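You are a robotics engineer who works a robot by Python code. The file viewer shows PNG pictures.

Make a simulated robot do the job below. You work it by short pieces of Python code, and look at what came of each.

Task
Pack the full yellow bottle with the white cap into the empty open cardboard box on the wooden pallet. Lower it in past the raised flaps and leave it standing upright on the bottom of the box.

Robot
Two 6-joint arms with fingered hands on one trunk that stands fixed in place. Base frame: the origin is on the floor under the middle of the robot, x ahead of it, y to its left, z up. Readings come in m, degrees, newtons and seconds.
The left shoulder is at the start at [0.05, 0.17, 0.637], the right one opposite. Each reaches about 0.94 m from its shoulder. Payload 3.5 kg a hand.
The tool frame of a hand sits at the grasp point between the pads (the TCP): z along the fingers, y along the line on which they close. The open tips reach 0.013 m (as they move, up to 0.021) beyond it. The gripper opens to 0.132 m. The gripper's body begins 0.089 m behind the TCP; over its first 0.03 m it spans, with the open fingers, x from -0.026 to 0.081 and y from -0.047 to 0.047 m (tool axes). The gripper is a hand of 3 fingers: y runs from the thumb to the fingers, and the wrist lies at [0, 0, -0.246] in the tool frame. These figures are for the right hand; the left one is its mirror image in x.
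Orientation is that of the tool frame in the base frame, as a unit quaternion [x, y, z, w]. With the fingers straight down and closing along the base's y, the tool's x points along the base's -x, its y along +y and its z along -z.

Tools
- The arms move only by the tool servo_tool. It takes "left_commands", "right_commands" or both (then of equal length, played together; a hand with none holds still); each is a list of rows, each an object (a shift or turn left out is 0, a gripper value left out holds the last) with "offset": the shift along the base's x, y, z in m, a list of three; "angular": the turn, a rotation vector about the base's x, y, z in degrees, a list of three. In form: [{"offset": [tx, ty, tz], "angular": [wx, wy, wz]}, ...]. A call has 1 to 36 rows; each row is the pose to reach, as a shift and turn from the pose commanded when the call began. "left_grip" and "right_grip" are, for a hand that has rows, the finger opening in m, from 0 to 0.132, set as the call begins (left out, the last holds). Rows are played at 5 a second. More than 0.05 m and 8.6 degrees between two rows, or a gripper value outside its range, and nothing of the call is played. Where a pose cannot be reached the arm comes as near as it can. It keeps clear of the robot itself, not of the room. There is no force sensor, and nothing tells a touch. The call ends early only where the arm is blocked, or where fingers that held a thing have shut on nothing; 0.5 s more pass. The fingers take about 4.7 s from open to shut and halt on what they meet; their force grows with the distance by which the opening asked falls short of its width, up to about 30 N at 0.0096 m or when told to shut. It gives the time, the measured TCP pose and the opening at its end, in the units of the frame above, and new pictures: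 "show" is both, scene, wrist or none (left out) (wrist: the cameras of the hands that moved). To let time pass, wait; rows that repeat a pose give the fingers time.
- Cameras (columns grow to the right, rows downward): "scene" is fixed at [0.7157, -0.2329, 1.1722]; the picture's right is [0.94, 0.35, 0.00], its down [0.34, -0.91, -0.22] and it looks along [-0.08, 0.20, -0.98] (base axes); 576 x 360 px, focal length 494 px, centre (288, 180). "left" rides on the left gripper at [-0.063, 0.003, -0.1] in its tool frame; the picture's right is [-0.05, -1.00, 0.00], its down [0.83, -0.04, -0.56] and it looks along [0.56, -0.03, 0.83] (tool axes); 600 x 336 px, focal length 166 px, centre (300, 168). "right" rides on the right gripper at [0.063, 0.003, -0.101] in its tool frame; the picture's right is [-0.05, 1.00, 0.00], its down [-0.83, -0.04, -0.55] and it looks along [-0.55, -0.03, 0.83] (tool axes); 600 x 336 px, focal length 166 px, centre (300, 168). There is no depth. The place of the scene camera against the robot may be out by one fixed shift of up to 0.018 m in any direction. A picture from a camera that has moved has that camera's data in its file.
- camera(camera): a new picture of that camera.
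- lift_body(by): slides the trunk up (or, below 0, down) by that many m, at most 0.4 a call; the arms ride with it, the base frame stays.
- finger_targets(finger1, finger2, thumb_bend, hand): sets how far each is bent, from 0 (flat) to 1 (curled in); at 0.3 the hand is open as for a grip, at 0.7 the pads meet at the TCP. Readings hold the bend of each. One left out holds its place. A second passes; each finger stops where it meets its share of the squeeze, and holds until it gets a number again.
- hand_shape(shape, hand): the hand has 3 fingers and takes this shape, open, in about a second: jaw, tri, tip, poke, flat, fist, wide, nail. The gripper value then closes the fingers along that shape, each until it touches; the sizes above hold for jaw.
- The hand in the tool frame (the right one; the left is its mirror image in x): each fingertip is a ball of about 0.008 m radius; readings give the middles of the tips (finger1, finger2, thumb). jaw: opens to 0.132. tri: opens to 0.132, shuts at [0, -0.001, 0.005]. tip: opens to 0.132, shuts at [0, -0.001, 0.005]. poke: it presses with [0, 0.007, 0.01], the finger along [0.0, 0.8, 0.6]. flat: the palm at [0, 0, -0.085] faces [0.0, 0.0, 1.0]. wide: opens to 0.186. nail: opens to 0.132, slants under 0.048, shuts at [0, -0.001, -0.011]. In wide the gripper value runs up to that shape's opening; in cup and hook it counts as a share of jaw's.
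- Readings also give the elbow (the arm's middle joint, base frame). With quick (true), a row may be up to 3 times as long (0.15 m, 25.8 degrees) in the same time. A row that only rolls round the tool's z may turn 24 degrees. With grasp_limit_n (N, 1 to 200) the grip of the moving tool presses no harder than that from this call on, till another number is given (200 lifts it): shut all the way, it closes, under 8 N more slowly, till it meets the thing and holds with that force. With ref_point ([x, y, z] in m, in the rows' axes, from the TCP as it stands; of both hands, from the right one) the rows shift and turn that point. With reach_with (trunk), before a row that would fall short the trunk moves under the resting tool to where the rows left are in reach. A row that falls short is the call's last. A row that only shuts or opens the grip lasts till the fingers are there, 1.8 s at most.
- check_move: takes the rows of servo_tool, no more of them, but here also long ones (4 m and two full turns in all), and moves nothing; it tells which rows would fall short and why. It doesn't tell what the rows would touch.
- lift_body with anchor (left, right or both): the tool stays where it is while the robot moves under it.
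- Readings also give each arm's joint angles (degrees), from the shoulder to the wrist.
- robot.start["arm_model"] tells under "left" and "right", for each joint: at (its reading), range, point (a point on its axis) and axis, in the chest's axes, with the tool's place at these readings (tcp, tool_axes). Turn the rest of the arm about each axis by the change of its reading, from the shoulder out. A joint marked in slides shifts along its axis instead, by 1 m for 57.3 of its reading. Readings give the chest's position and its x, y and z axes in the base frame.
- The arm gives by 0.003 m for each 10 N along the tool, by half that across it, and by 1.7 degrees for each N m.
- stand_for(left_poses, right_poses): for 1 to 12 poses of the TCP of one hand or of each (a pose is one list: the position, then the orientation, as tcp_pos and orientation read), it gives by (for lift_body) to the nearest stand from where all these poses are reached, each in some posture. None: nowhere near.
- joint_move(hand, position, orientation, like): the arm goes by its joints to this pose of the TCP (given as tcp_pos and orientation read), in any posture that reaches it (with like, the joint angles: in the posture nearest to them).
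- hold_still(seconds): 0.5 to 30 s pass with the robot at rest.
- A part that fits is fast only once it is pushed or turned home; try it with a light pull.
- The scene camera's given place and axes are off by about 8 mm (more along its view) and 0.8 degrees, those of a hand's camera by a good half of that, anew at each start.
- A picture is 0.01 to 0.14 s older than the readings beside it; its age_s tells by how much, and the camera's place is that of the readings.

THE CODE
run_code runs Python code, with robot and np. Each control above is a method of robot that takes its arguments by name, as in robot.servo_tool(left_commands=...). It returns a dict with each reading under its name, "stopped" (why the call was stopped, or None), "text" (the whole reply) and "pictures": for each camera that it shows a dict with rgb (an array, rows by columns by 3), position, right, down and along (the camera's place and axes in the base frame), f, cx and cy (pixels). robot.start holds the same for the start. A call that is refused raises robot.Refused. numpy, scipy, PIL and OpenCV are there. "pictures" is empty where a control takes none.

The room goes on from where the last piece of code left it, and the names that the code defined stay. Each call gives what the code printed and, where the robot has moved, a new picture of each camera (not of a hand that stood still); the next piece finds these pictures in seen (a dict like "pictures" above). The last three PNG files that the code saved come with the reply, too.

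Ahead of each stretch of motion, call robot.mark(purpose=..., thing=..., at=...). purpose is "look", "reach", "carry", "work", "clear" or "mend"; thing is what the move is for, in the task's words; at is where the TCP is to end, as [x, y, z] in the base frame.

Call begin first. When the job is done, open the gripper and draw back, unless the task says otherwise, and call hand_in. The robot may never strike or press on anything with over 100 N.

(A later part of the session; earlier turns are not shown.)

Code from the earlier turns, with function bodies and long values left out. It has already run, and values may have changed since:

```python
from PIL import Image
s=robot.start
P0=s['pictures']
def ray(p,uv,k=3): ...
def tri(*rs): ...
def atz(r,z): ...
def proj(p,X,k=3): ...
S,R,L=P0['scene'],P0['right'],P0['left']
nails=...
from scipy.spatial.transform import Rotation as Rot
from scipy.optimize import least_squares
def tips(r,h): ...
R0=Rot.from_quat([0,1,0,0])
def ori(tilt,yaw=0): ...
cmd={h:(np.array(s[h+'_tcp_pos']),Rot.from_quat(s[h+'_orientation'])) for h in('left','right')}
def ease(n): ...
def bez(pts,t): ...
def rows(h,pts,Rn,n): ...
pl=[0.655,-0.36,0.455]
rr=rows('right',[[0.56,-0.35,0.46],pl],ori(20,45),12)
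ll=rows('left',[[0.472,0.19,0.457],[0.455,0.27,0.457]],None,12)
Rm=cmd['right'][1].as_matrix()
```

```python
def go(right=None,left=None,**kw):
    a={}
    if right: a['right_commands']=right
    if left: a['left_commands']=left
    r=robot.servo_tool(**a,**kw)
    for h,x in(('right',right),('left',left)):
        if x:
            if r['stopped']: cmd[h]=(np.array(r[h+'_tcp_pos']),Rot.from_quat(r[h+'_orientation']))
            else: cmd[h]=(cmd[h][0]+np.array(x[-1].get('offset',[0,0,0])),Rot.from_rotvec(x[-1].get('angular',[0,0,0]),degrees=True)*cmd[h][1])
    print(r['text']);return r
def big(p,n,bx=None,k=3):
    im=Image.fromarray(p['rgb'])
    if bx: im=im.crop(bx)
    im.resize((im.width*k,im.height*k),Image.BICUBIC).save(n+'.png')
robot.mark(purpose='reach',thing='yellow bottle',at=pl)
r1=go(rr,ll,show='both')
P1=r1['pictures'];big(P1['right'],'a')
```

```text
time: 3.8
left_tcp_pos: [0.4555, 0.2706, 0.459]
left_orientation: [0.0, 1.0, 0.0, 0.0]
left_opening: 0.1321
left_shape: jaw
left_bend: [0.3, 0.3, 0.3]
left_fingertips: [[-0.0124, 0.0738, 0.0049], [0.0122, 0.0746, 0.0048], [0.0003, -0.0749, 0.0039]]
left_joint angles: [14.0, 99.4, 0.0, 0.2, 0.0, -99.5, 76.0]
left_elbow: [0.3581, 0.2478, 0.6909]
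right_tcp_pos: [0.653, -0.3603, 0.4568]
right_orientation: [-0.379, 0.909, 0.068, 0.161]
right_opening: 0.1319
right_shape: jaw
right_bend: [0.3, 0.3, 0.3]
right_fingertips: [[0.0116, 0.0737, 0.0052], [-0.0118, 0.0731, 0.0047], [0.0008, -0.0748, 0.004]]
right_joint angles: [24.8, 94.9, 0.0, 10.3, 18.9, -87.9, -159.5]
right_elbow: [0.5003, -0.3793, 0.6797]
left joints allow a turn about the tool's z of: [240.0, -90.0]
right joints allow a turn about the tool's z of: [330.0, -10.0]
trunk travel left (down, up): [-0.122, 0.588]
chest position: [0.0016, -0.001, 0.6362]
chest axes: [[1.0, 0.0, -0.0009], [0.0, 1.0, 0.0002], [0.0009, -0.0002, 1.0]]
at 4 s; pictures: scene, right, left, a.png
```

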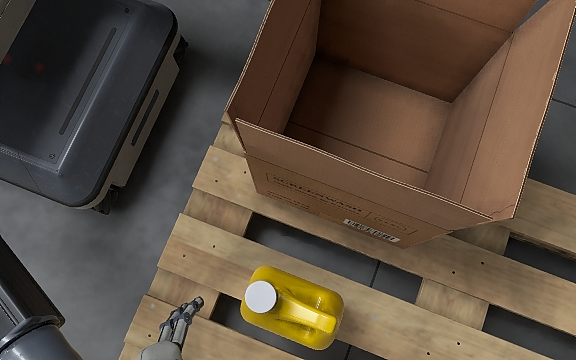

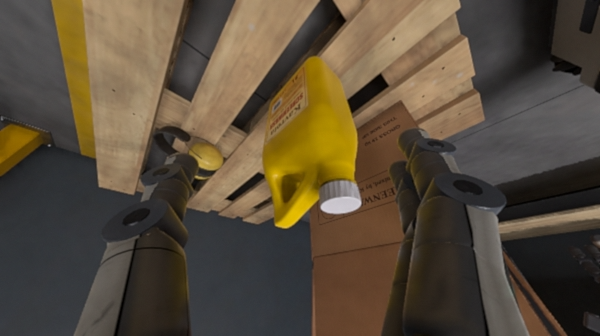

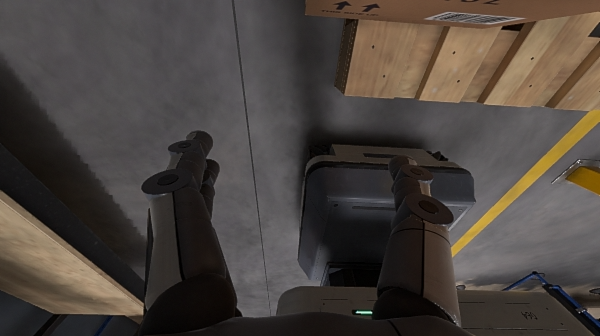

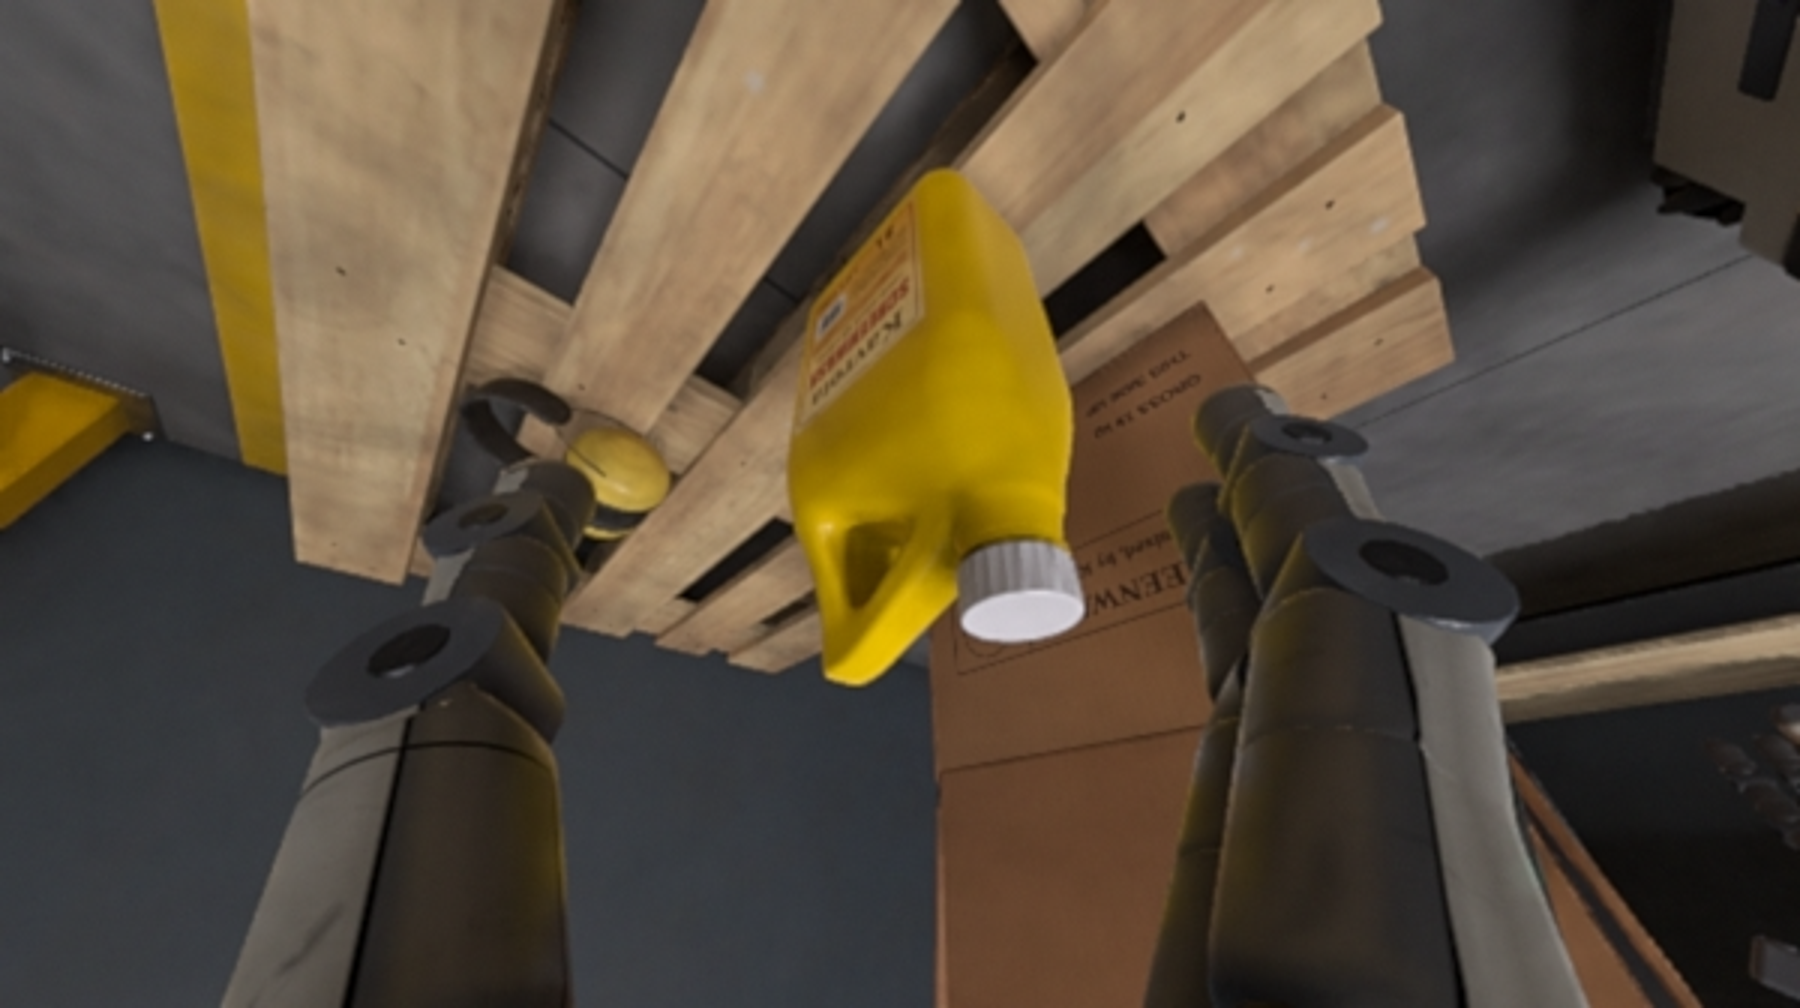

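```python
import cv2
R1=P1['right']
obs=[ # S, R0, L0, R1
[(649,543),(1151,271),(1142,256),(1330,205)],
[(735,517),(1187,337),(1109,173),(1270,289)],
[(552,767),(923,283),(1360,270),None],
[(642,739),(974,347),(1345,189),(1181,117)],
[(449,1007),(701,293),(1571,285),None],
[(542,977),(765,356),(1574,206),None],
[None,(1384,260),(918,241),(1379,342)],
[None,(1405,327),(865,156),(1324,396)],
[(773,580),(1138,390),(1180,101),(1202,301)],
[(782,891),(933,840),None,(1022,615)],
[(1360,692),None,None,(938,774)],
[(738,460),(1525,747),None,None],
]
def adj(p,e):
    M=np.array([p['right'],p['down'],p['along']]).T
    M2=M@Rot.from_rotvec(e[3:]).as_matrix()
    q=dict(p);q['position']=p['position']+M@e[:3];q['right'],q['down'],q['along']=M2.T;return q
def cams(x): return [adj(S,x[:6]),adj(R,x[6:12]),adj(L,x[12:18]),adj(R1,x[6:12])]
X0=[tri(*[ray(c,o) for c,o in zip([S,R,L,R1],ob) if o])[0] for ob in obs]
tr=tips(s,'right');tl=tips(s,'left');tr1=tips(r1,'right')
def res(x):
    cs=cams(x);X=x[18:].reshape(-1,3);o=[]
    for Xi,ob in zip(X,obs):
        for c,uv in zip(cs,ob):
            if uv:o+=list((proj(c,Xi)-uv)/2)
    o+=list((X[:8,2]-X[:8,2].mean())/.001)
    for t,uv in[(tr[1],(466,619)),(tr[2],(312,906)),(tl[2],(603,222))]: o+=list((proj(cs[0],t)-uv)/4)
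    for t,uv in[(tr[0],(1231,421)),(tr[1],(1198,512)),(tr[2],(560,492))]: o+=list((proj(cs[1],t)-uv)/8)
    o+=list(x[:3]/.01)+list(x[3:6]/.012)+list(x[6:9]/.004)+list(x[9:12]/.008)+list(x[12:15]/.004)+list(x[15:18]/.008)
    return np.array(o)
f=least_squares(res,np.r_[np.zeros(18),np.ravel(X0)])
E=f.x[:18];print(E.reshape(3,6).round(4));print(f.x[18:].reshape(-1,3).round(4));print(f.fun.round(1))
Sc,Rc,Lc,R1c=cams(f.x)
def rect(p,y,n,x0=.63,x1=.84,z0=.31,z1=.48,k=5000):
    xs=np.arange(x0,x1,1/k);zs=np.arange(z1,z0,-1/k);X,Z=np.meshgrid(xs,zs)
    d=np.stack([X,X*0+y,Z],-1)-p['position'];w=d@p['along']
    u=p['cx']+p['f']*(d@p['right'])/w-.5;v=p['cy']+p['f']*(d@p['down'])/w-.5
    im=cv2.remap(p['rgb'],u.astype('f4'),v.astype('f4'),cv2.INTER_CUBIC)
    for x in np.arange(np.ceil(x0*50)/50,x1,.02):
        c=int((x-x0)*k);cv2.line(im,(c,0),(c,im.shape[0]),(0,255,255),1);cv2.putText(im,f'{x:.2f}',(c+2,14),0,.5,(255,255,255))
    for z in np.arange(np.ceil(z0*50)/50,z1,.02):
        c=int((z1-z)*k);cv2.line(im,(0,c),(im.shape[1],c),(0,255,255),1);cv2.putText(im,f'{z:.2f}',(2,c-2),0,.5,(255,255,255))
    Image.fromarray(im).save(n+'.png')
capy=f.x[18:].reshape(-1,3)[9,1]
rect(R1c,capy-0.011,'a');big(R1,'b',(250,140,375,240),9)
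for uv in[(890,548),(845,665),(750,500),(700,625),(600,420),(550,560)]: print(uv,[tuple(atz(ray(Sc,(225+uv[0]/8,250+uv[1]/8),1),z)) for z in(.42,.45)])
```

```text
[[ 0.0039  0.0027 -0.0067 -0.0038 -0.0031 -0.0049]
 [ 0.0048 -0.      0.0102  0.0037 -0.0035 -0.0019]
 [-0.0006 -0.     -0.0039  0.0031  0.0038  0.0028]]
[[ 0.4958 -0.0811  0.1485]
 [ 0.5458 -0.0417  0.1484]
 [ 0.4948 -0.2508  0.1484]
 [ 0.5451 -0.211   0.1483]
 [ 0.4933 -0.4206  0.1483]
 [ 0.5437 -0.381   0.1483]
 [ 0.4971  0.0876  0.1485]
 [ 0.547   0.1272  0.1483]
 [ 0.5871 -0.0746  0.1519]
 [ 0.6871 -0.2614  0.4459]
 [ 0.9154 -0.0723  0.4579]
 [ 0.589  -0.0724  0.4635]]
[ 0.1  0.1  0.1  0.1 -0.1  0.1 -0.1 -0.2  0.1  0.1  0.1 -0.1  0.   0.1
 -0.1  0.   0.3  0.2  0.1 -0.2  0.   0.2  0.1  0.2  0.1 -0.1  0.1  0.3
  0.   0.2 -0.2 -0.1  0.   0.1  0.  -0.1 -0.1  0.1  0.3  0.   0.1  0.1
  0.1 -0.1 -0.1  0.2 -0.4 -0.1  0.  -0.1  0.1 -0.2  0.2  0.1 -0.8 -0.6
 -0.8 -0.  -0.3 -0.7  0.2  0.2  0.1  0.6  0.3 -0.2  0.3  0.1  0.1  0.2
  0.3 -0.  -0.4 -0.9 -0.4  0.3  0.1  0.   0.  -0.1 -0.  -0.1  0.1 -0.1
  0.5  1.1  0.5 -0.9  0.  -0.1  0.2 -0.4  0.2 -0.1 -0.2  0.1  0.4  0.3
 -0.7 -0.3 -0.3 -0.4  1.2 -0.   2.5  0.5 -0.4 -0.2 -0.1 -0.  -1.   0.4
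  0.5  0.3]
(890, 548) [(np.float64(0.8016), np.float64(-0.2506), np.float64(0.42)), (np.float64(0.7984), np.float64(-0.25), np.float64(0.45))]
(845, 665) [(np.float64(0.8008), np.float64(-0.2731), np.float64(0.42)), (np.float64(0.7977), np.float64(-0.2716), np.float64(0.45))]
(750, 500) [(np.float64(0.7744), np.float64(-0.2518), np.float64(0.42)), (np.float64(0.7723), np.float64(-0.2512), np.float64(0.45))]
(700, 625) [(np.float64(0.7735), np.float64(-0.276), np.float64(0.42)), (np.float64(0.7714), np.float64(-0.2744), np.float64(0.45))]
(600, 420) [(np.float64(0.7433), np.float64(-0.2483), np.float64(0.42)), (np.float64(0.7424), np.float64(-0.2478), np.float64(0.45))]
(550, 560) [(np.float64(0.7435), np.float64(-0.2751), np.float64(0.42)), (np.float64(0.7426), np.float64(-0.2736), np.float64(0.45))]
at 4 s; pictures: a.png, b.png
```

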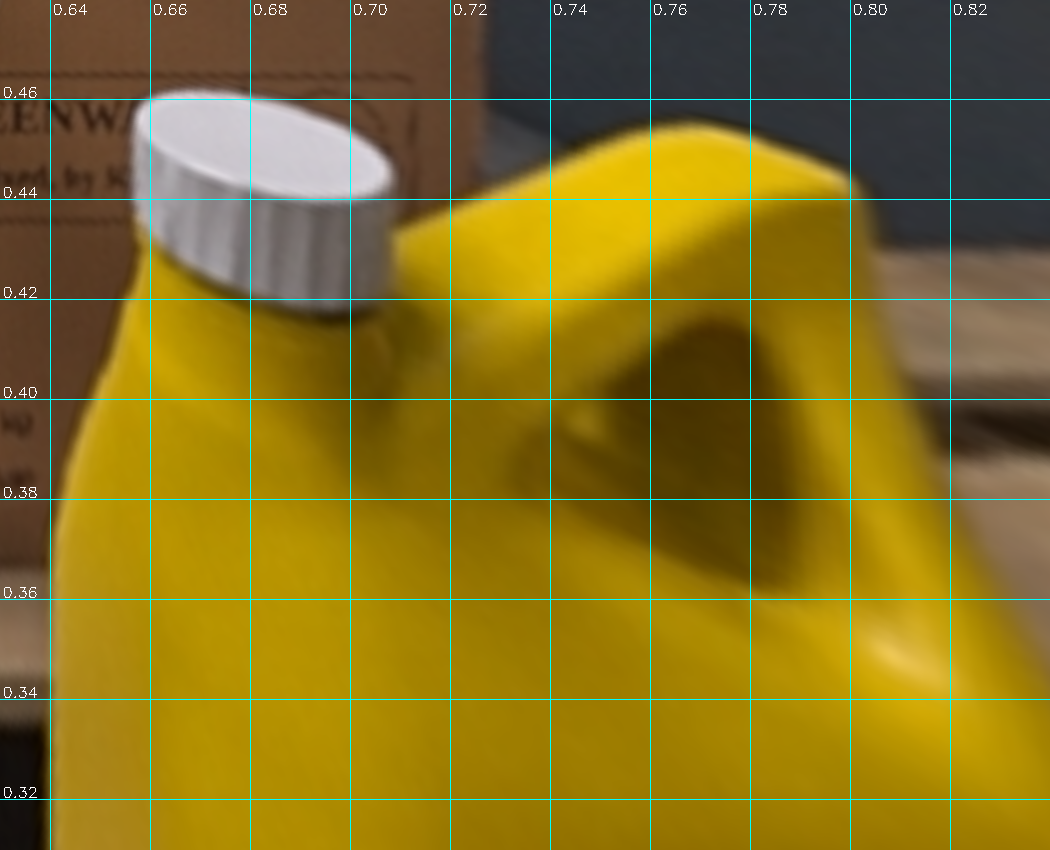

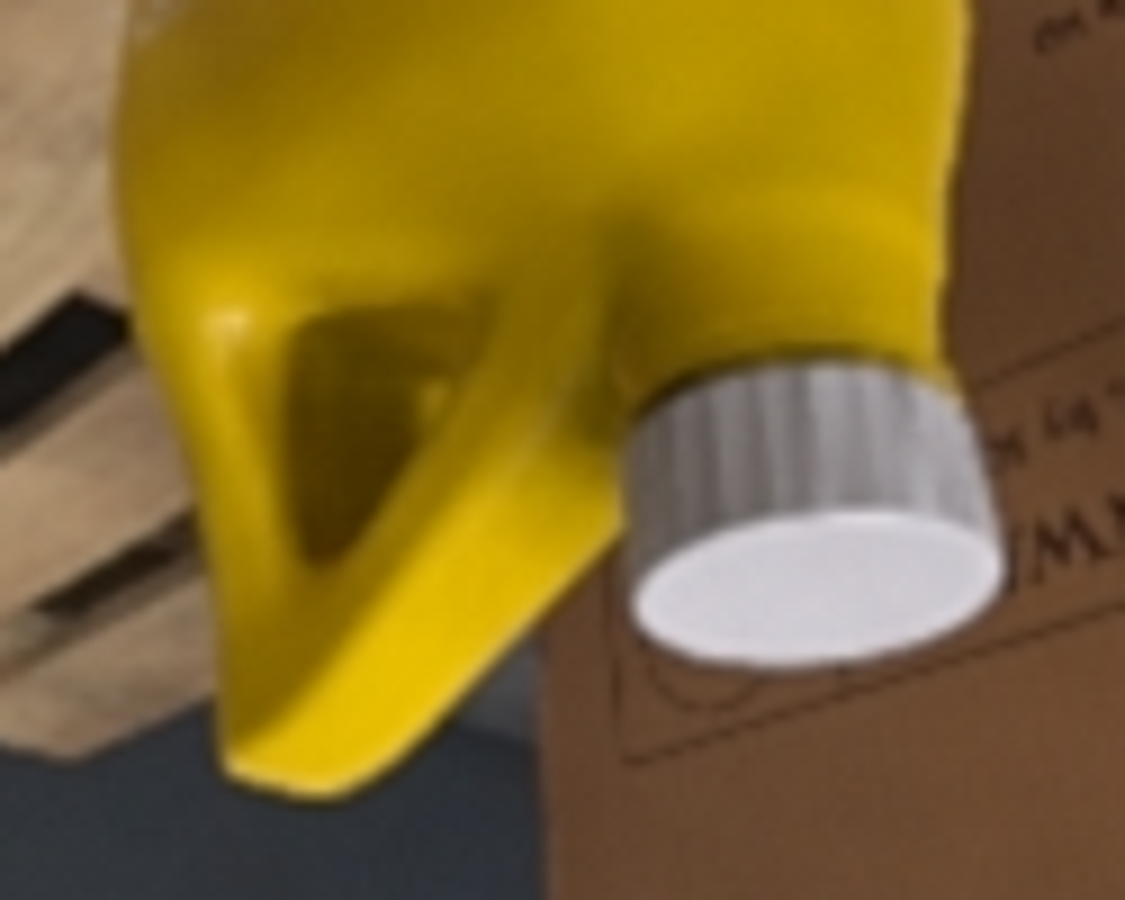

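```python
def dist_axis(r,a,b):
    o,d=r;u=(b-a)/np.linalg.norm(b-a);n=np.cross(d,u);n/=np.linalg.norm(n)
    t=np.linalg.lstsq(np.array([d,-u]).T,b-o,rcond=None)[0]
    return round(float((o-a)@n),4),round(float(t[1]),4)
sh=np.array([0.051,-0.171,0.637])
def wrist(r): return np.array(r['right_tcp_pos'])+Rot.from_quat(r['right_orientation']).apply([0,0,-.246])
w0,w1=wrist(s),wrist(r1);print(w0,w1,np.linalg.norm(w0-sh),np.linalg.norm(w1-sh))
for uv in[(0,238),(30,275),(64,319),(58,325),(80,358)]: print(uv,dist_axis(ray(Sc,uv,1),sh,w1))
for uv in[(0,440),(45,485),(100,550),(130,565),(265,650),(150,820),(0,745)]: print(uv,dist_axis(ray(Sc,uv),sh,w0))
for z in (0.59,0.6,0.61,0.62,0.63):
    print(z,[atz(ray(Sc,uv),z)[:2].tolist() for uv in [(708,358),(1477,657),(675,333),(812,0),(1541,655),(1728,20)]])
for n,uv in {'rNR':(738,460),'rFR':(1360,692),'rFL':(1537,97),'rN':(935,0),'rN2':(778,375),'rL':(1250,0),'rF':(1383,608)}.items(): print(n,atz(ray(Sc,uv),0.462))
for n,uv in {'bNR':(773,580),'bFR':(1210,746),'bFL':(1357,308),'bNL':(947,160)}.items(): print(n,atz(ray(Sc,uv),0.15))
def res2(x):
    o=res(x);o[-24:-18]=0;return o
f2=least_squares(res2,f.x);print(f2.x[:18].reshape(3,6).round(4));print(f2.x[18:].reshape(-1,3).round(4)[[0,3,8,9,10,11]])
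big(P1['scene'],'a',(0,200,240,360),5)
```

```text
[ 0.48359951 -0.270292    0.70799951] [ 0.59370381 -0.42070464  0.68777887] 0.44949100717107665 0.5995484345455037
(0, 238) (-0.0418, -0.2152)
(30, 275) (-0.0424, -0.1606)
(64, 319) (-0.0418, -0.1001)
(58, 325) (-0.0344, -0.099)
(80, 358) (-0.0318, -0.0583)
(0, 440) (-0.0397, -0.1073)
(45, 485) (-0.0366, -0.0808)
(100, 550) (-0.0303, -0.047)
(130, 565) (-0.0322, -0.0342)
(265, 650) (-0.036, 0.0253)
(150, 820) (0.0241, 0.0358)
(0, 745) (0.0343, -0.0203)
0.59 [[0.5846, -0.0654], [0.9192, -0.072], [0.5675, -0.0601], [0.5644, 0.1053], [0.9428, -0.0621], [0.9448, 0.24]]
0.6 [[0.5869, -0.0683], [0.9158, -0.0748], [0.5701, -0.0631], [0.5671, 0.0995], [0.9391, -0.0651], [0.941, 0.2319]]
0.61 [[0.5892, -0.0712], [0.9124, -0.0776], [0.5727, -0.0661], [0.5697, 0.0937], [0.9353, -0.068], [0.9372, 0.2238]]
0.62 [[0.5915, -0.0741], [0.9091, -0.0804], [0.5753, -0.0691], [0.5724, 0.0879], [0.9315, -0.071], [0.9334, 0.2157]]
0.63 [[0.5939, -0.077], [0.9057, -0.0832], [0.5779, -0.072], [0.575, 0.0821], [0.9277, -0.0739], [0.9295, 0.2076]]
rNR [ 0.5894 -0.0729  0.462 ]
rFR [ 0.9142 -0.0732  0.462 ]
rFL [0.91   0.2631 0.462 ]
rN [0.5922 0.203  0.462 ]
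rN2 [ 0.5916 -0.0241  0.462 ]
rL [0.7506 0.2635 0.462 ]
rF [ 0.9127 -0.0296  0.462 ]
bNR [ 0.5882 -0.0747  0.15  ]
bFR [ 0.9127 -0.0753  0.15  ]
bFL [0.9142 0.2682 0.15  ]
bNL [0.5914 0.2714 0.15  ]
[[ 0.0037  0.0028 -0.0063 -0.0039 -0.0028 -0.0053]
 [ 0.0047  0.0009  0.0103  0.0038 -0.0031 -0.0023]
 [-0.0001 -0.0001 -0.0042  0.0034  0.0047  0.0028]]
[[ 0.4964 -0.0815  0.1498]
 [ 0.5456 -0.2111  0.1497]
 [ 0.5874 -0.075   0.1532]
 [ 0.6873 -0.2614  0.4467]
 [ 0.9152 -0.0725  0.4587]
 [ 0.5893 -0.0728  0.4641]]
at 4 s; pictures: a.png
```

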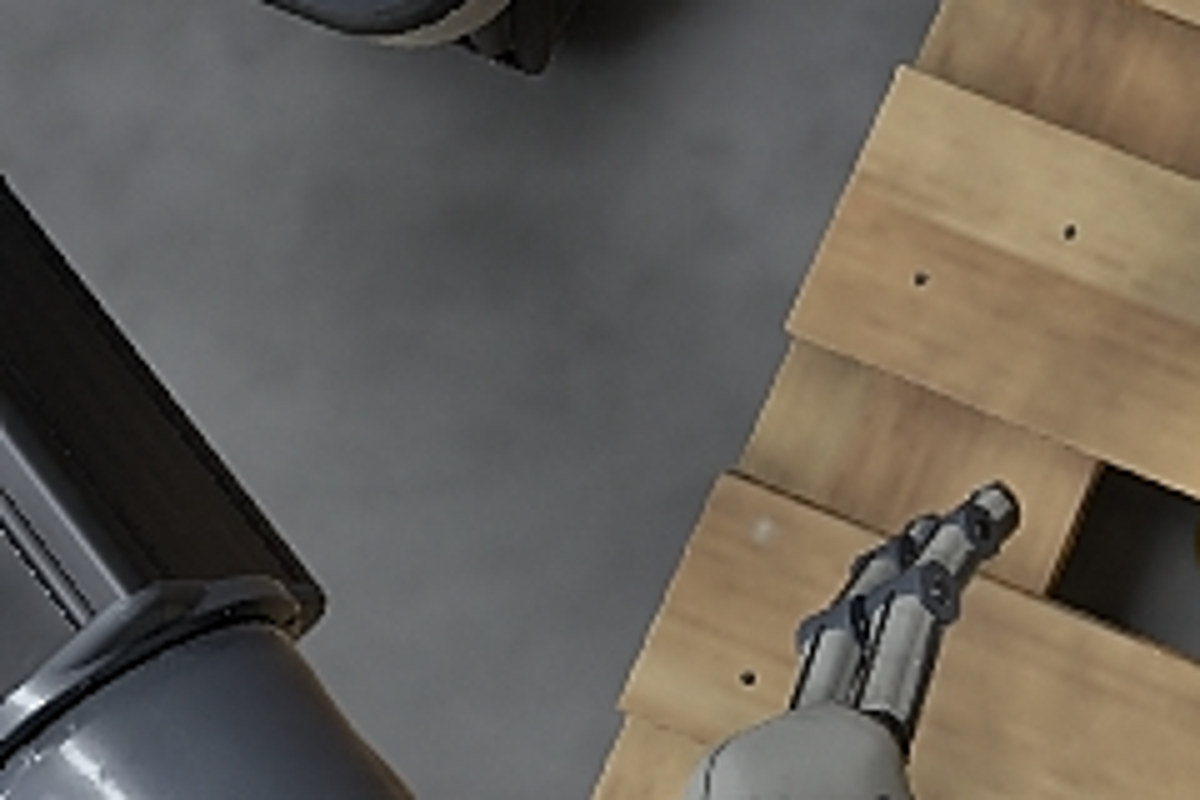

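```python
G=np.array([0.758,-0.262,0.396]);Rg=ori(12);tz=Rg.apply([0,0,1])
pre=G-0.075*tz
rr=rows('right',[[0.665,-0.355,0.51],[0.73,-0.268,0.515],pre],Rg,15)
print(robot.check_move(right_commands=rr+[{'offset':(G-cmd['right'][0]).tolist(),'angular':rr[-1]['angular']}])['text'])
robot.mark(purpose='reach',thing='yellow bottle',at=G.tolist())
print(robot.hand_shape(shape='nail',hand='right')['text'])
r2=go(rr,right_grip=0.05,show='both')
P2=r2['pictures'];big(P2['right'],'a');big(P2['scene'],'b',(150,200,390,360),5)
```

```text
every row is in reach
right fingertips at the last pose, as now bent (base frame): [[0.746, -0.188, 0.389], [0.769, -0.188, 0.394], [0.758, -0.337, 0.393]]
time: 4.7
left_tcp_pos: [0.4542, 0.2715, 0.4603]
left_orientation: [0.0, 1.0, 0.0, 0.0]
left_opening: 0.1321
left_shape: jaw
left_bend: [0.3, 0.3, 0.3]
left_fingertips: [[-0.0124, 0.0738, 0.0049], [0.0122, 0.0746, 0.0048], [0.0003, -0.0749, 0.0039]]
left_joint angles: [14.0, 99.6, 0.0, 0.2, 0.0, -99.6, 76.0]
left_elbow: [0.359, 0.2464, 0.6921]
right_tcp_pos: [0.653, -0.3602, 0.4567]
right_orientation: [-0.379, 0.909, 0.068, 0.161]
right_opening: 0.1319
right_shape: nail
right_bend: [0.3, 0.3, 0.3]
right_fingertips: [[0.0116, 0.0737, 0.0052], [-0.0118, 0.0731, 0.0047], [0.0008, -0.0748, 0.004]]
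right_joint angles: [24.8, 94.9, 0.0, 10.3, 18.9, -87.9, -159.5]
right_elbow: [0.5003, -0.3793, 0.6797]
trunk travel left (down, up): [-0.122, 0.588]
chest position: [0.0016, -0.001, 0.6362]
chest axes: [[1.0, 0.0, -0.0009], [0.0, 1.0, 0.0002], [0.0009, -0.0002, 1.0]]
time: 8.0
left_tcp_pos: [0.4542, 0.2716, 0.4602]
left_orientation: [0.0, 1.0, 0.0, 0.0]
left_opening: 0.1321
left_shape: jaw
left_bend: [0.3, 0.3, 0.3]
left_fingertips: [[-0.0124, 0.0738, 0.0049], [0.0122, 0.0746, 0.0048], [0.0003, -0.0749, 0.0039]]
left_joint angles: [14.0, 99.6, 0.0, 0.2, 0.0, -99.6, 76.0]
left_elbow: [0.359, 0.2464, 0.6921]
right_tcp_pos: [0.7413, -0.2632, 0.4698]
right_orientation: [-0.003, 0.995, 0.0, 0.104]
right_opening: 0.0498
right_shape: nail
right_bend: [0.58, 0.58, 0.42]
right_fingertips: [[0.0122, 0.0328, -0.0088], [-0.0115, 0.0335, -0.0103], [-0.0001, -0.034, -0.0107]]
right_joint angles: [8.3, 96.6, 0.0, 13.2, 1.8, -84.7, -98.5]
right_elbow: [0.595, -0.2475, 0.6976]
right joints allow a turn about the tool's z of: [270.0, -70.0]
trunk travel left (down, up): [-0.122, 0.588]
chest position: [0.0016, -0.0009, 0.6362]
chest axes: [[1.0, 0.0, -0.001], [0.0, 1.0, 0.0], [0.001, 0.0, 1.0]]
at 8 s; pictures: scene, right, a.png, b.png
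```

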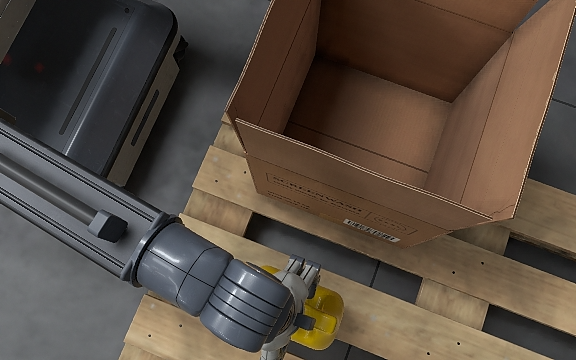

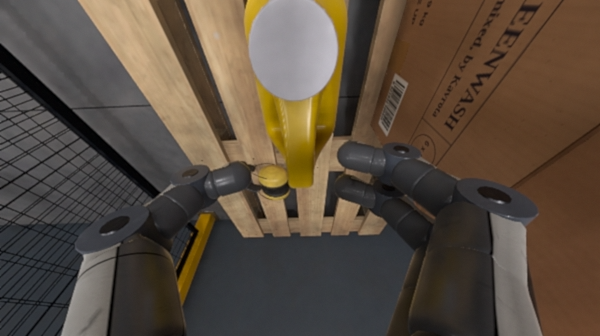

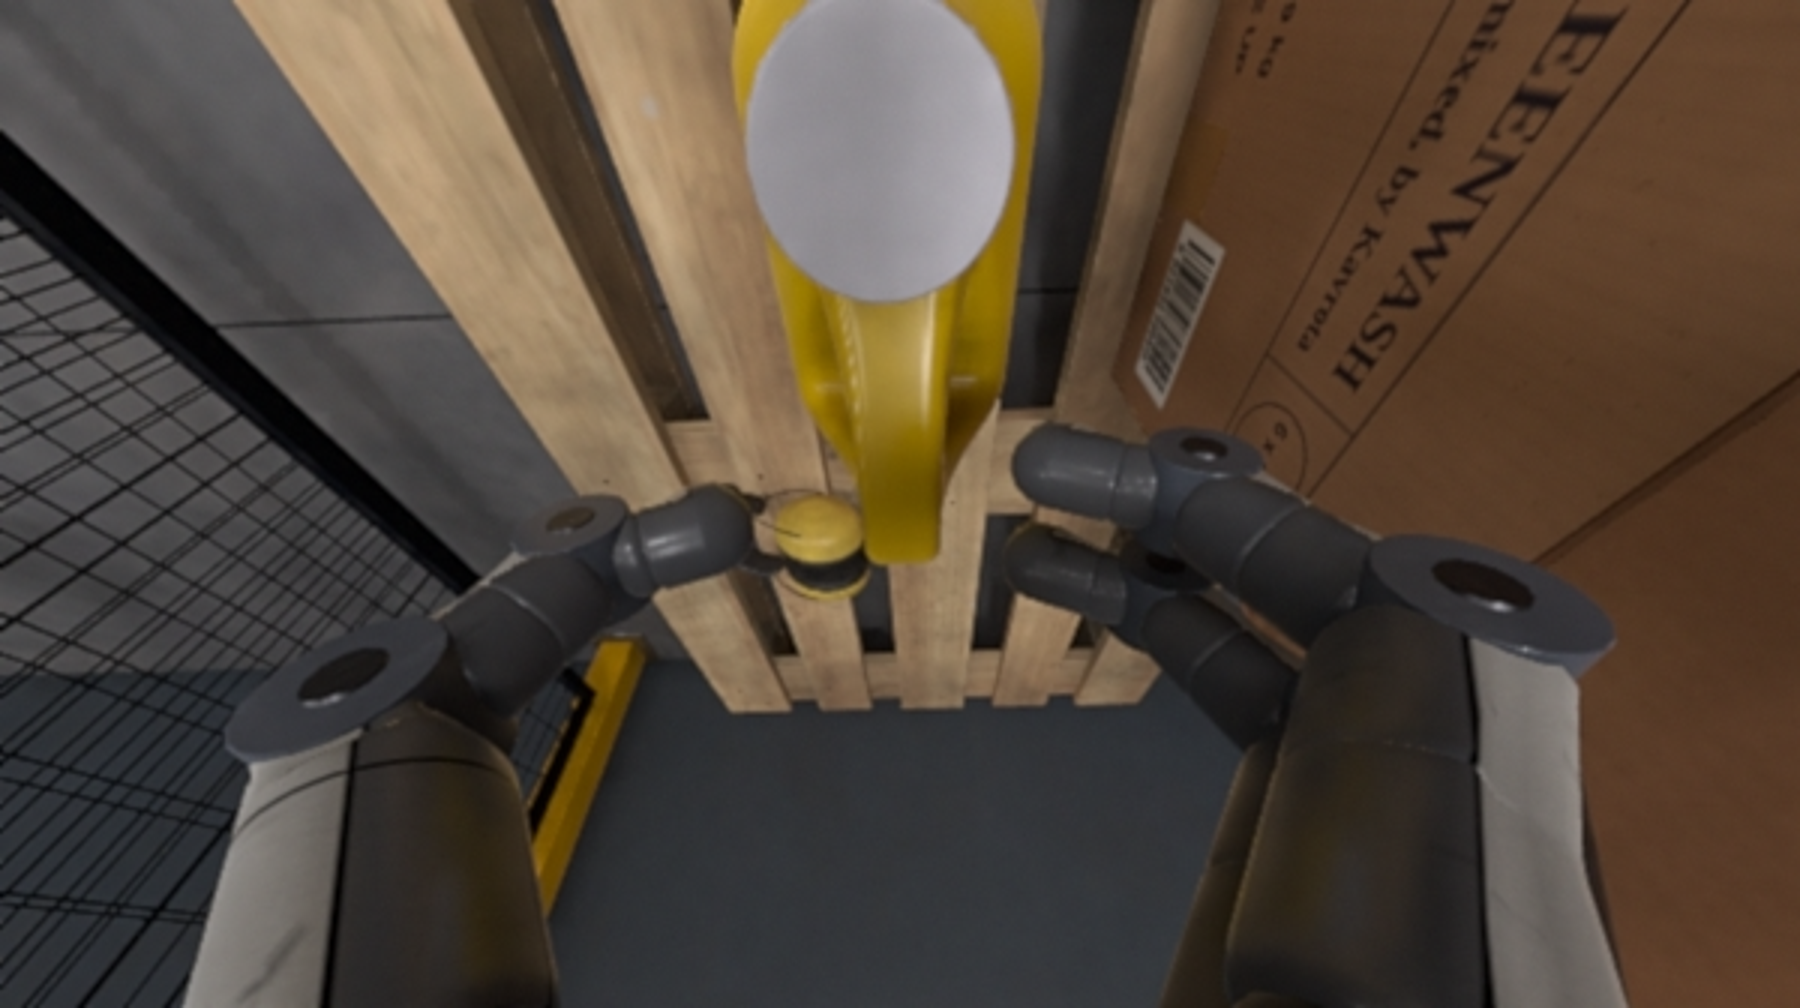

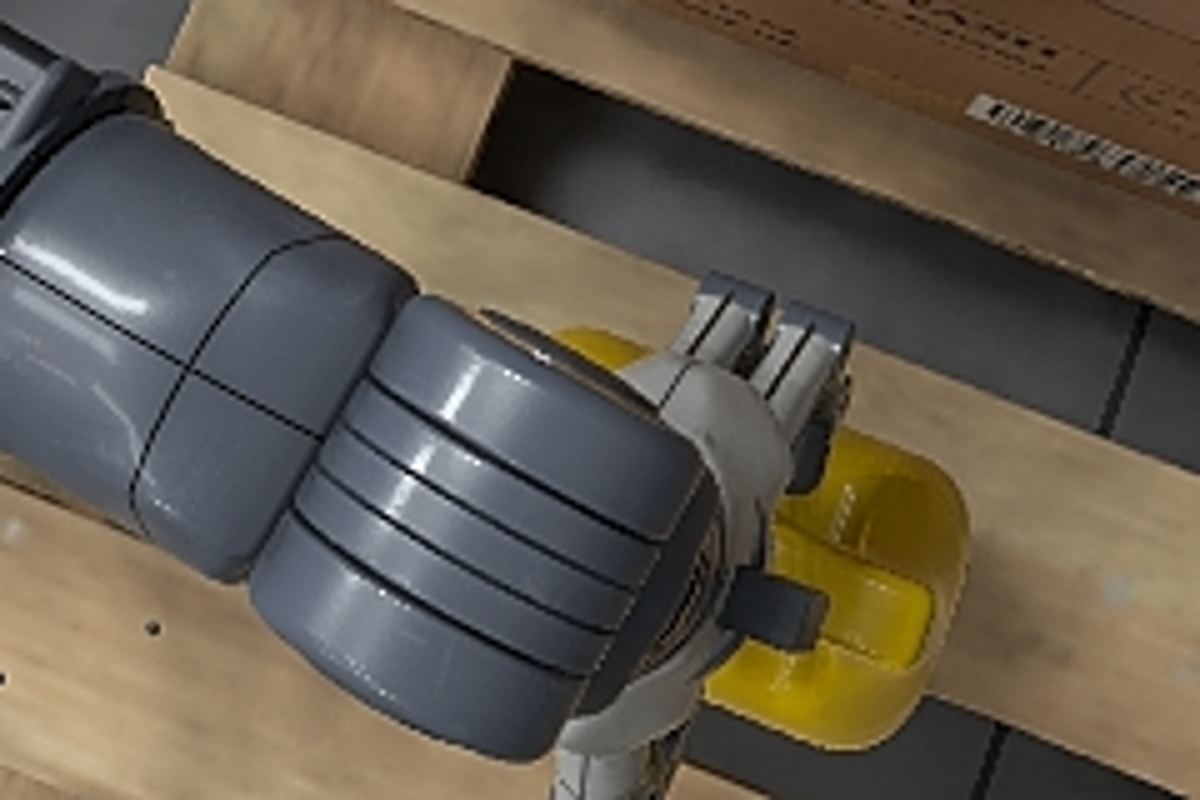

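```python
R2=P2['right'];R2c=adj(R2,E[6:12])
def capmask(p,bx):
    im=cv2.resize(p['rgb'],None,fx=3,fy=3,interpolation=cv2.INTER_CUBIC).astype(int)
    return im
edge2=[(748,150),(1015,148),(890,302),(775,240),(985,245),(780,50),(975,42)]
edge1=[(961,622),(1085,606),(1015,641),(1030,590)]
edgeS=[((225+u/8)*3,(250+v/8)*3) for u,v in[(160,375),(411,375),(286,246),(286,506)]]
def circ(P):
    P=np.array(P)[:,:2];A=np.c_[2*P,np.ones(len(P))];c=np.linalg.lstsq(A,(P**2).sum(1),rcond=None)[0]
    return c[:2].round(4).tolist(),round(float(np.sqrt(c[2]+c[:2]@c[:2])),4)
for z in(.44,.445,.45,.455):
    print(z,'cal',[circ([atz(ray(c,uv),z) for uv in e]) for c,e in[(R2c,edge2),(R1c,edge1),(Sc,edgeS)]])
    print(z,'raw',[circ([atz(ray(c,uv),z) for uv in e]) for c,e in[(R2,edge2),(R1,edge1),(S,edgeS)]])
for t in tips(r2,'right'): print(t.round(4),proj(R2,t).round(),proj(R2c,t).round())
print('handle end',tri(ray(R2c,(902,560)),ray(Rc,(934,922)),ray(R1c,(845,682)),ray(Sc,(1000,977))))
print('box FR',tri(ray(R2c,(1114,378)),ray(Sc,(1210,746))),tri(ray(R2,(1114,378)),ray(S,(1210,746))))
print([atz(ray(R2c,uv),.425) for uv in[(852,400),(948,400)]])
```

```text
0.44 cal [([0.689, -0.2604], 0.0239), ([0.6964, -0.2473], 0.0255), ([0.6865, -0.261], 0.0229)]
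0.44 raw [([0.6836, -0.2647], 0.0255), ([0.7024, -0.2418], 0.0277), ([0.6818, -0.255], 0.0227)]
0.445 cal [([0.6879, -0.2602], 0.0229), ([0.69, -0.2575], 0.0239), ([0.6867, -0.2608], 0.0228)]
0.445 raw [([0.6824, -0.2645], 0.0245), ([0.6959, -0.2521], 0.0261), ([0.682, -0.2548], 0.0226)]
0.45 cal [([0.6869, -0.26], 0.0218), ([0.6835, -0.2676], 0.0224), ([0.6869, -0.2606], 0.0226)]
0.45 raw [([0.6814, -0.2644], 0.0233), ([0.6894, -0.2623], 0.0246), ([0.6823, -0.2547], 0.0224)]
0.455 cal [([0.6858, -0.2598], 0.0206), ([0.677, -0.2776], 0.0209), ([0.6872, -0.2605], 0.0225)]
0.455 raw [([0.6802, -0.2642], 0.0222), ([0.6828, -0.2726], 0.0231), ([0.6826, -0.2546], 0.0223)]
[ 0.7273 -0.2305  0.4759] [1058.  457.] [1051.  454.]
[ 0.7502 -0.2296  0.4822] [1050.  550.] [1044.  556.]
[ 0.7394 -0.2972  0.4803] [751. 523.] [715. 527.]
handle end (array([ 0.7981, -0.2616,  0.4445]), [0.0003, 0.0013, 0.0007, 0.0008])
box FR (array([ 0.9107, -0.0764,  0.1598]), [0.0005, 0.0005]) (array([ 0.907 , -0.0741,  0.1621]), [0.0022, 0.0022])
[array([ 0.7471, -0.2736,  0.425 ]), array([ 0.7485, -0.2457,  0.425 ])]
at 8 s; pictures: none, as the robot has not moved
```

```python
def sync(r,h='right'): cmd[h]=(np.array(r[h+'_tcp_pos']),cmd[h][1])
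sync(r2)
G=np.array([0.759,-0.261,0.388])
robot.mark(purpose='reach',thing='yellow bottle',at=G.tolist())
r3=go(rows('right',[G],None,8),show='wrist')
big(r3['pictures']['right'],'a')
if not r3['stopped'] and np.linalg.norm(np.array(r3['right_tcp_pos'])-G)<.004:
    r4=go([{'offset':[0,0,0]}],right_grip=0.0,show='both')
    big(r4['pictures']['right'],'b')
```

```text
time: 9.9
left_tcp_pos: [0.4542, 0.2716, 0.4602]
left_orientation: [0.0, 1.0, 0.0, 0.0]
left_opening: 0.1321
left_shape: jaw
left_bend: [0.3, 0.3, 0.3]
left_fingertips: [[-0.0124, 0.0738, 0.0049], [0.0122, 0.0746, 0.0048], [0.0003, -0.0749, 0.0039]]
left_joint angles: [14.0, 99.6, 0.0, 0.2, 0.0, -99.6, 76.0]
left_elbow: [0.359, 0.2464, 0.6921]
right_tcp_pos: [0.7604, -0.26, 0.389]
right_orientation: [-0.003, 0.995, 0.0, 0.103]
right_opening: 0.0498
right_shape: nail
right_bend: [0.58, 0.58, 0.42]
right_fingertips: [[0.0122, 0.0328, -0.0088], [-0.0115, 0.0335, -0.0103], [-0.0001, -0.034, -0.0107]]
right_joint angles: [7.8, 89.4, 0.0, 14.0, 1.7, -77.5, -98.4]
right_elbow: [0.6086, -0.2467, 0.6297]
right joints allow a turn about the tool's z of: [270.0, -70.0]
trunk travel left (down, up): [-0.122, 0.588]
chest position: [0.0017, -0.0009, 0.6362]
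chest axes: [[1.0, 0.0, -0.001], [0.0, 1.0, 0.0], [0.001, 0.0, 1.0]]
time: 13.1
left_tcp_pos: [0.4542, 0.2716, 0.4602]
left_orientation: [0.0, 1.0, 0.0, 0.0]
left_opening: 0.1321
left_shape: jaw
left_bend: [0.3, 0.3, 0.3]
left_fingertips: [[-0.0124, 0.0738, 0.0049], [0.0122, 0.0746, 0.0048], [0.0003, -0.0749, 0.0039]]
left_joint angles: [14.0, 99.6, 0.0, 0.2, 0.0, -99.6, 76.0]
left_elbow: [0.359, 0.2464, 0.6921]
right_tcp_pos: [0.7605, -0.2599, 0.389]
right_orientation: [-0.003, 0.995, 0.001, 0.104]
right_opening: 0.0001
right_shape: nail
right_bend: [0.78, 0.79, 0.9]
right_fingertips: [[0.0117, 0.0001, -0.0132], [-0.0133, -0.0017, -0.0135], [0.0003, -0.003, -0.0144]]
right_joint angles: [7.9, 89.4, 0.0, 14.0, 1.8, -77.5, -98.4]
right_elbow: [0.6086, -0.2467, 0.6297]
right joints allow a turn about the tool's z of: [270.0, -70.0]
trunk travel left (down, up): [-0.122, 0.588]
chest position: [0.0017, -0.0009, 0.6362]
chest axes: [[1.0, 0.0, -0.0011], [0.0, 1.0, 0.0], [0.0011, 0.0, 1.0]]
at 13 s; pictures: scene, right, a.png, b.png
```

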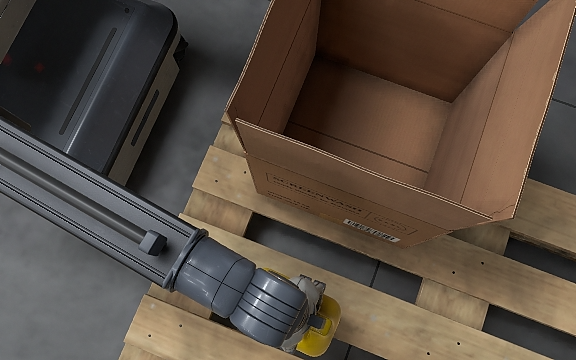

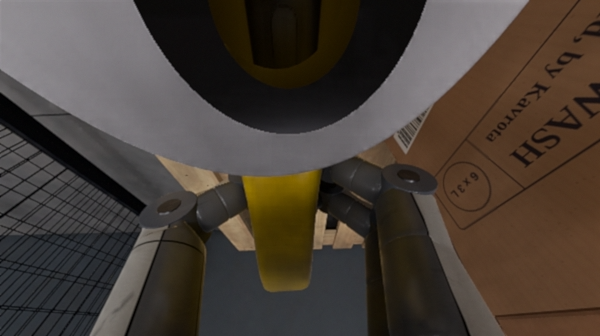

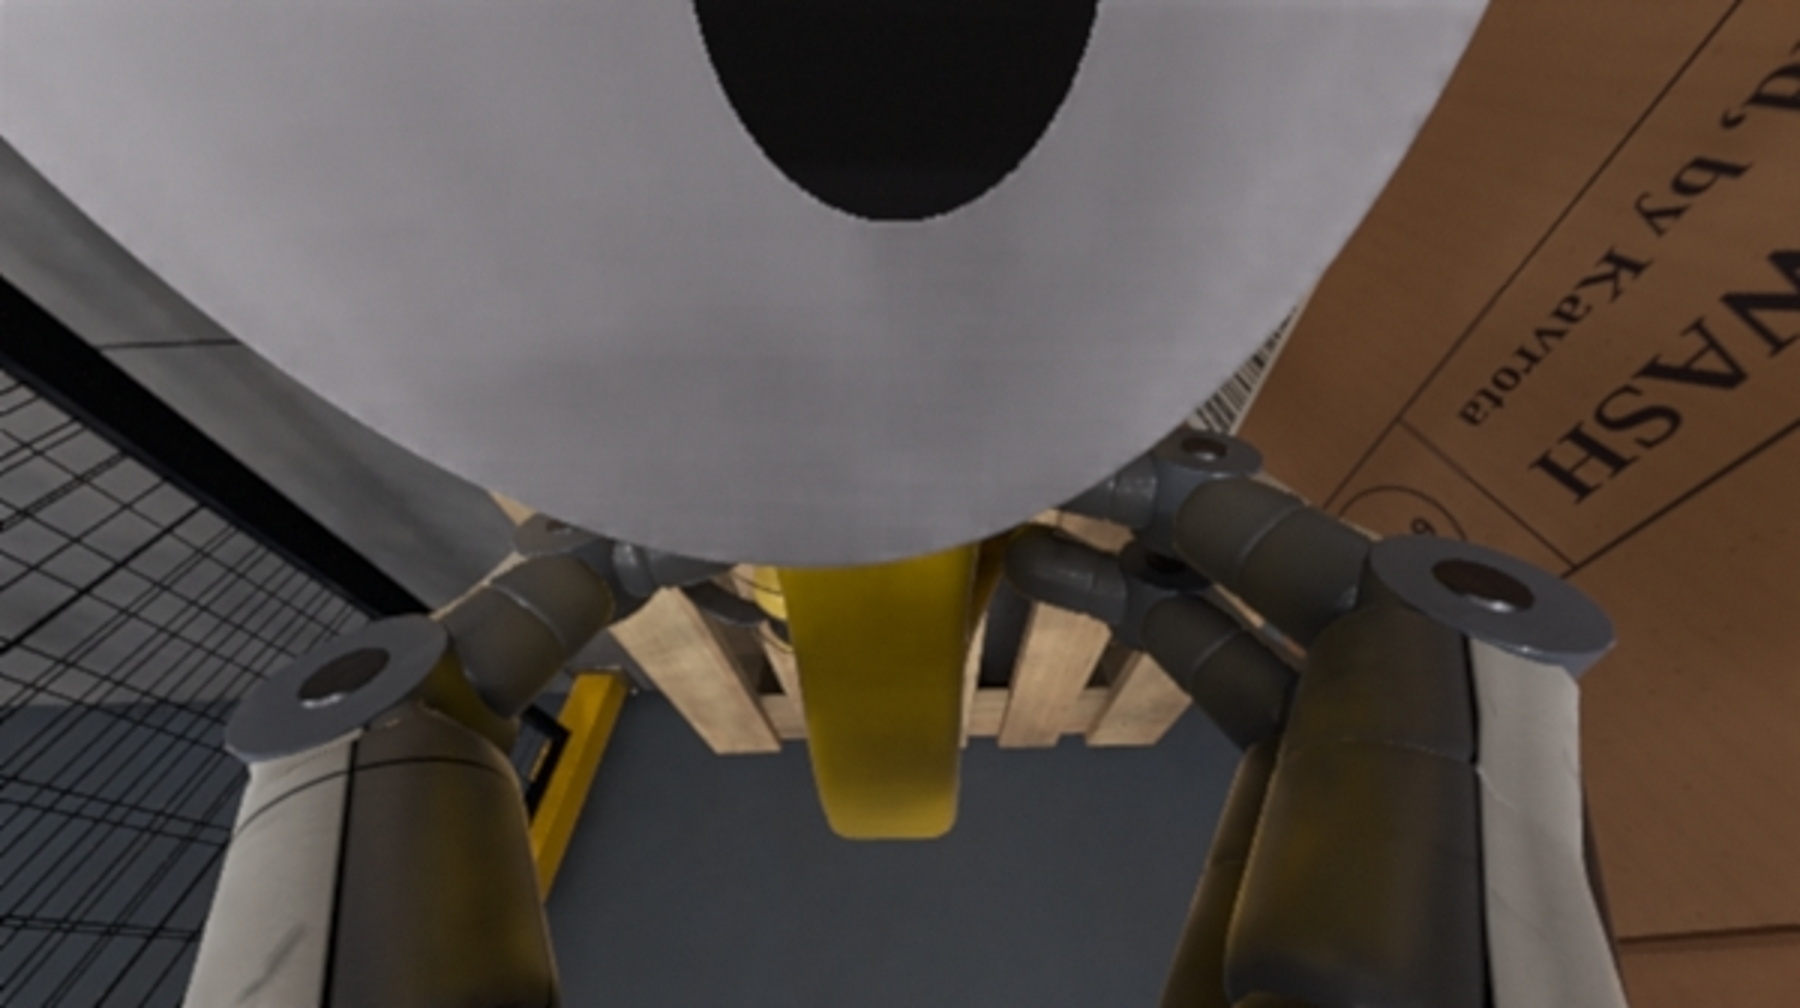

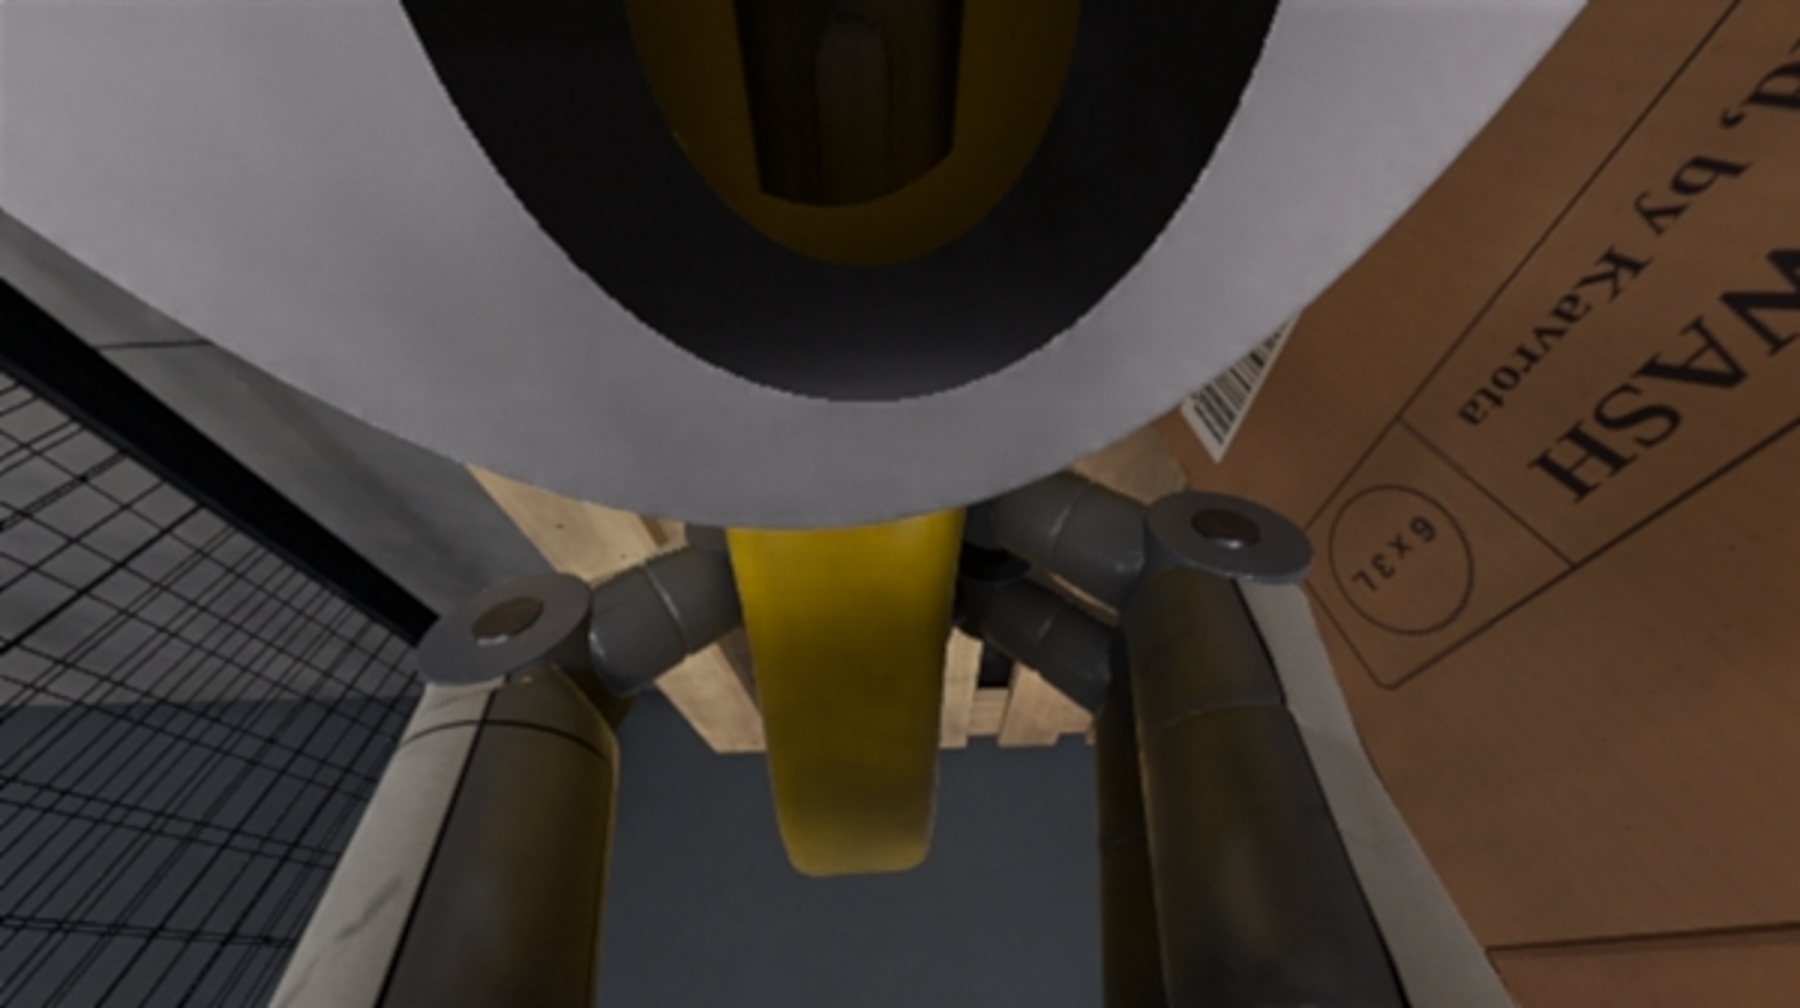

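```python
robot.mark(purpose='carry',thing='yellow bottle',at=[0.73,0.03,0.395])
p=cmd['right'][0]
r5=go(rows('right',[p+[-0.012,0,0.012],p+[-0.016,0,0.04]],None,10),show='both')
big(r5['pictures']['right'],'a');big(r5['pictures']['scene'],'b',(150,200,390,360),5);big(r4['pictures']['scene'],'c',(150,200,390,360),5)
```

```text
time: 15.6
left_tcp_pos: [0.4543, 0.2716, 0.4602]
left_orientation: [0.0, 1.0, 0.0, 0.0]
left_opening: 0.1321
left_shape: jaw
left_bend: [0.3, 0.3, 0.3]
left_fingertips: [[-0.0124, 0.0738, 0.0049], [0.0122, 0.0746, 0.0048], [0.0003, -0.0749, 0.0039]]
left_joint angles: [14.0, 99.6, 0.0, 0.2, 0.0, -99.6, 76.0]
left_elbow: [0.359, 0.2464, 0.6921]
right_tcp_pos: [0.7437, -0.2599, 0.4273]
right_orientation: [-0.003, 0.995, 0.0, 0.104]
right_opening: 0.0001
right_shape: nail
right_bend: [0.79, 0.79, 0.89]
right_fingertips: [[0.0122, -0.0005, -0.0121], [-0.0119, -0.002, -0.0137], [0.0003, -0.003, -0.0144]]
right_joint angles: [8.0, 92.9, 0.0, 13.1, 1.8, -80.9, -98.4]
right_elbow: [0.5931, -0.246, 0.667]
right joints allow a turn about the tool's z of: [270.0, -70.0]
trunk travel left (down, up): [-0.122, 0.588]
chest position: [0.0017, -0.0009, 0.6362]
chest axes: [[1.0, 0.0, -0.0011], [0.0, 1.0, 0.0], [0.0011, 0.0, 1.0]]
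at 16 s; pictures: scene, right, a.png, b.png, c.png
```

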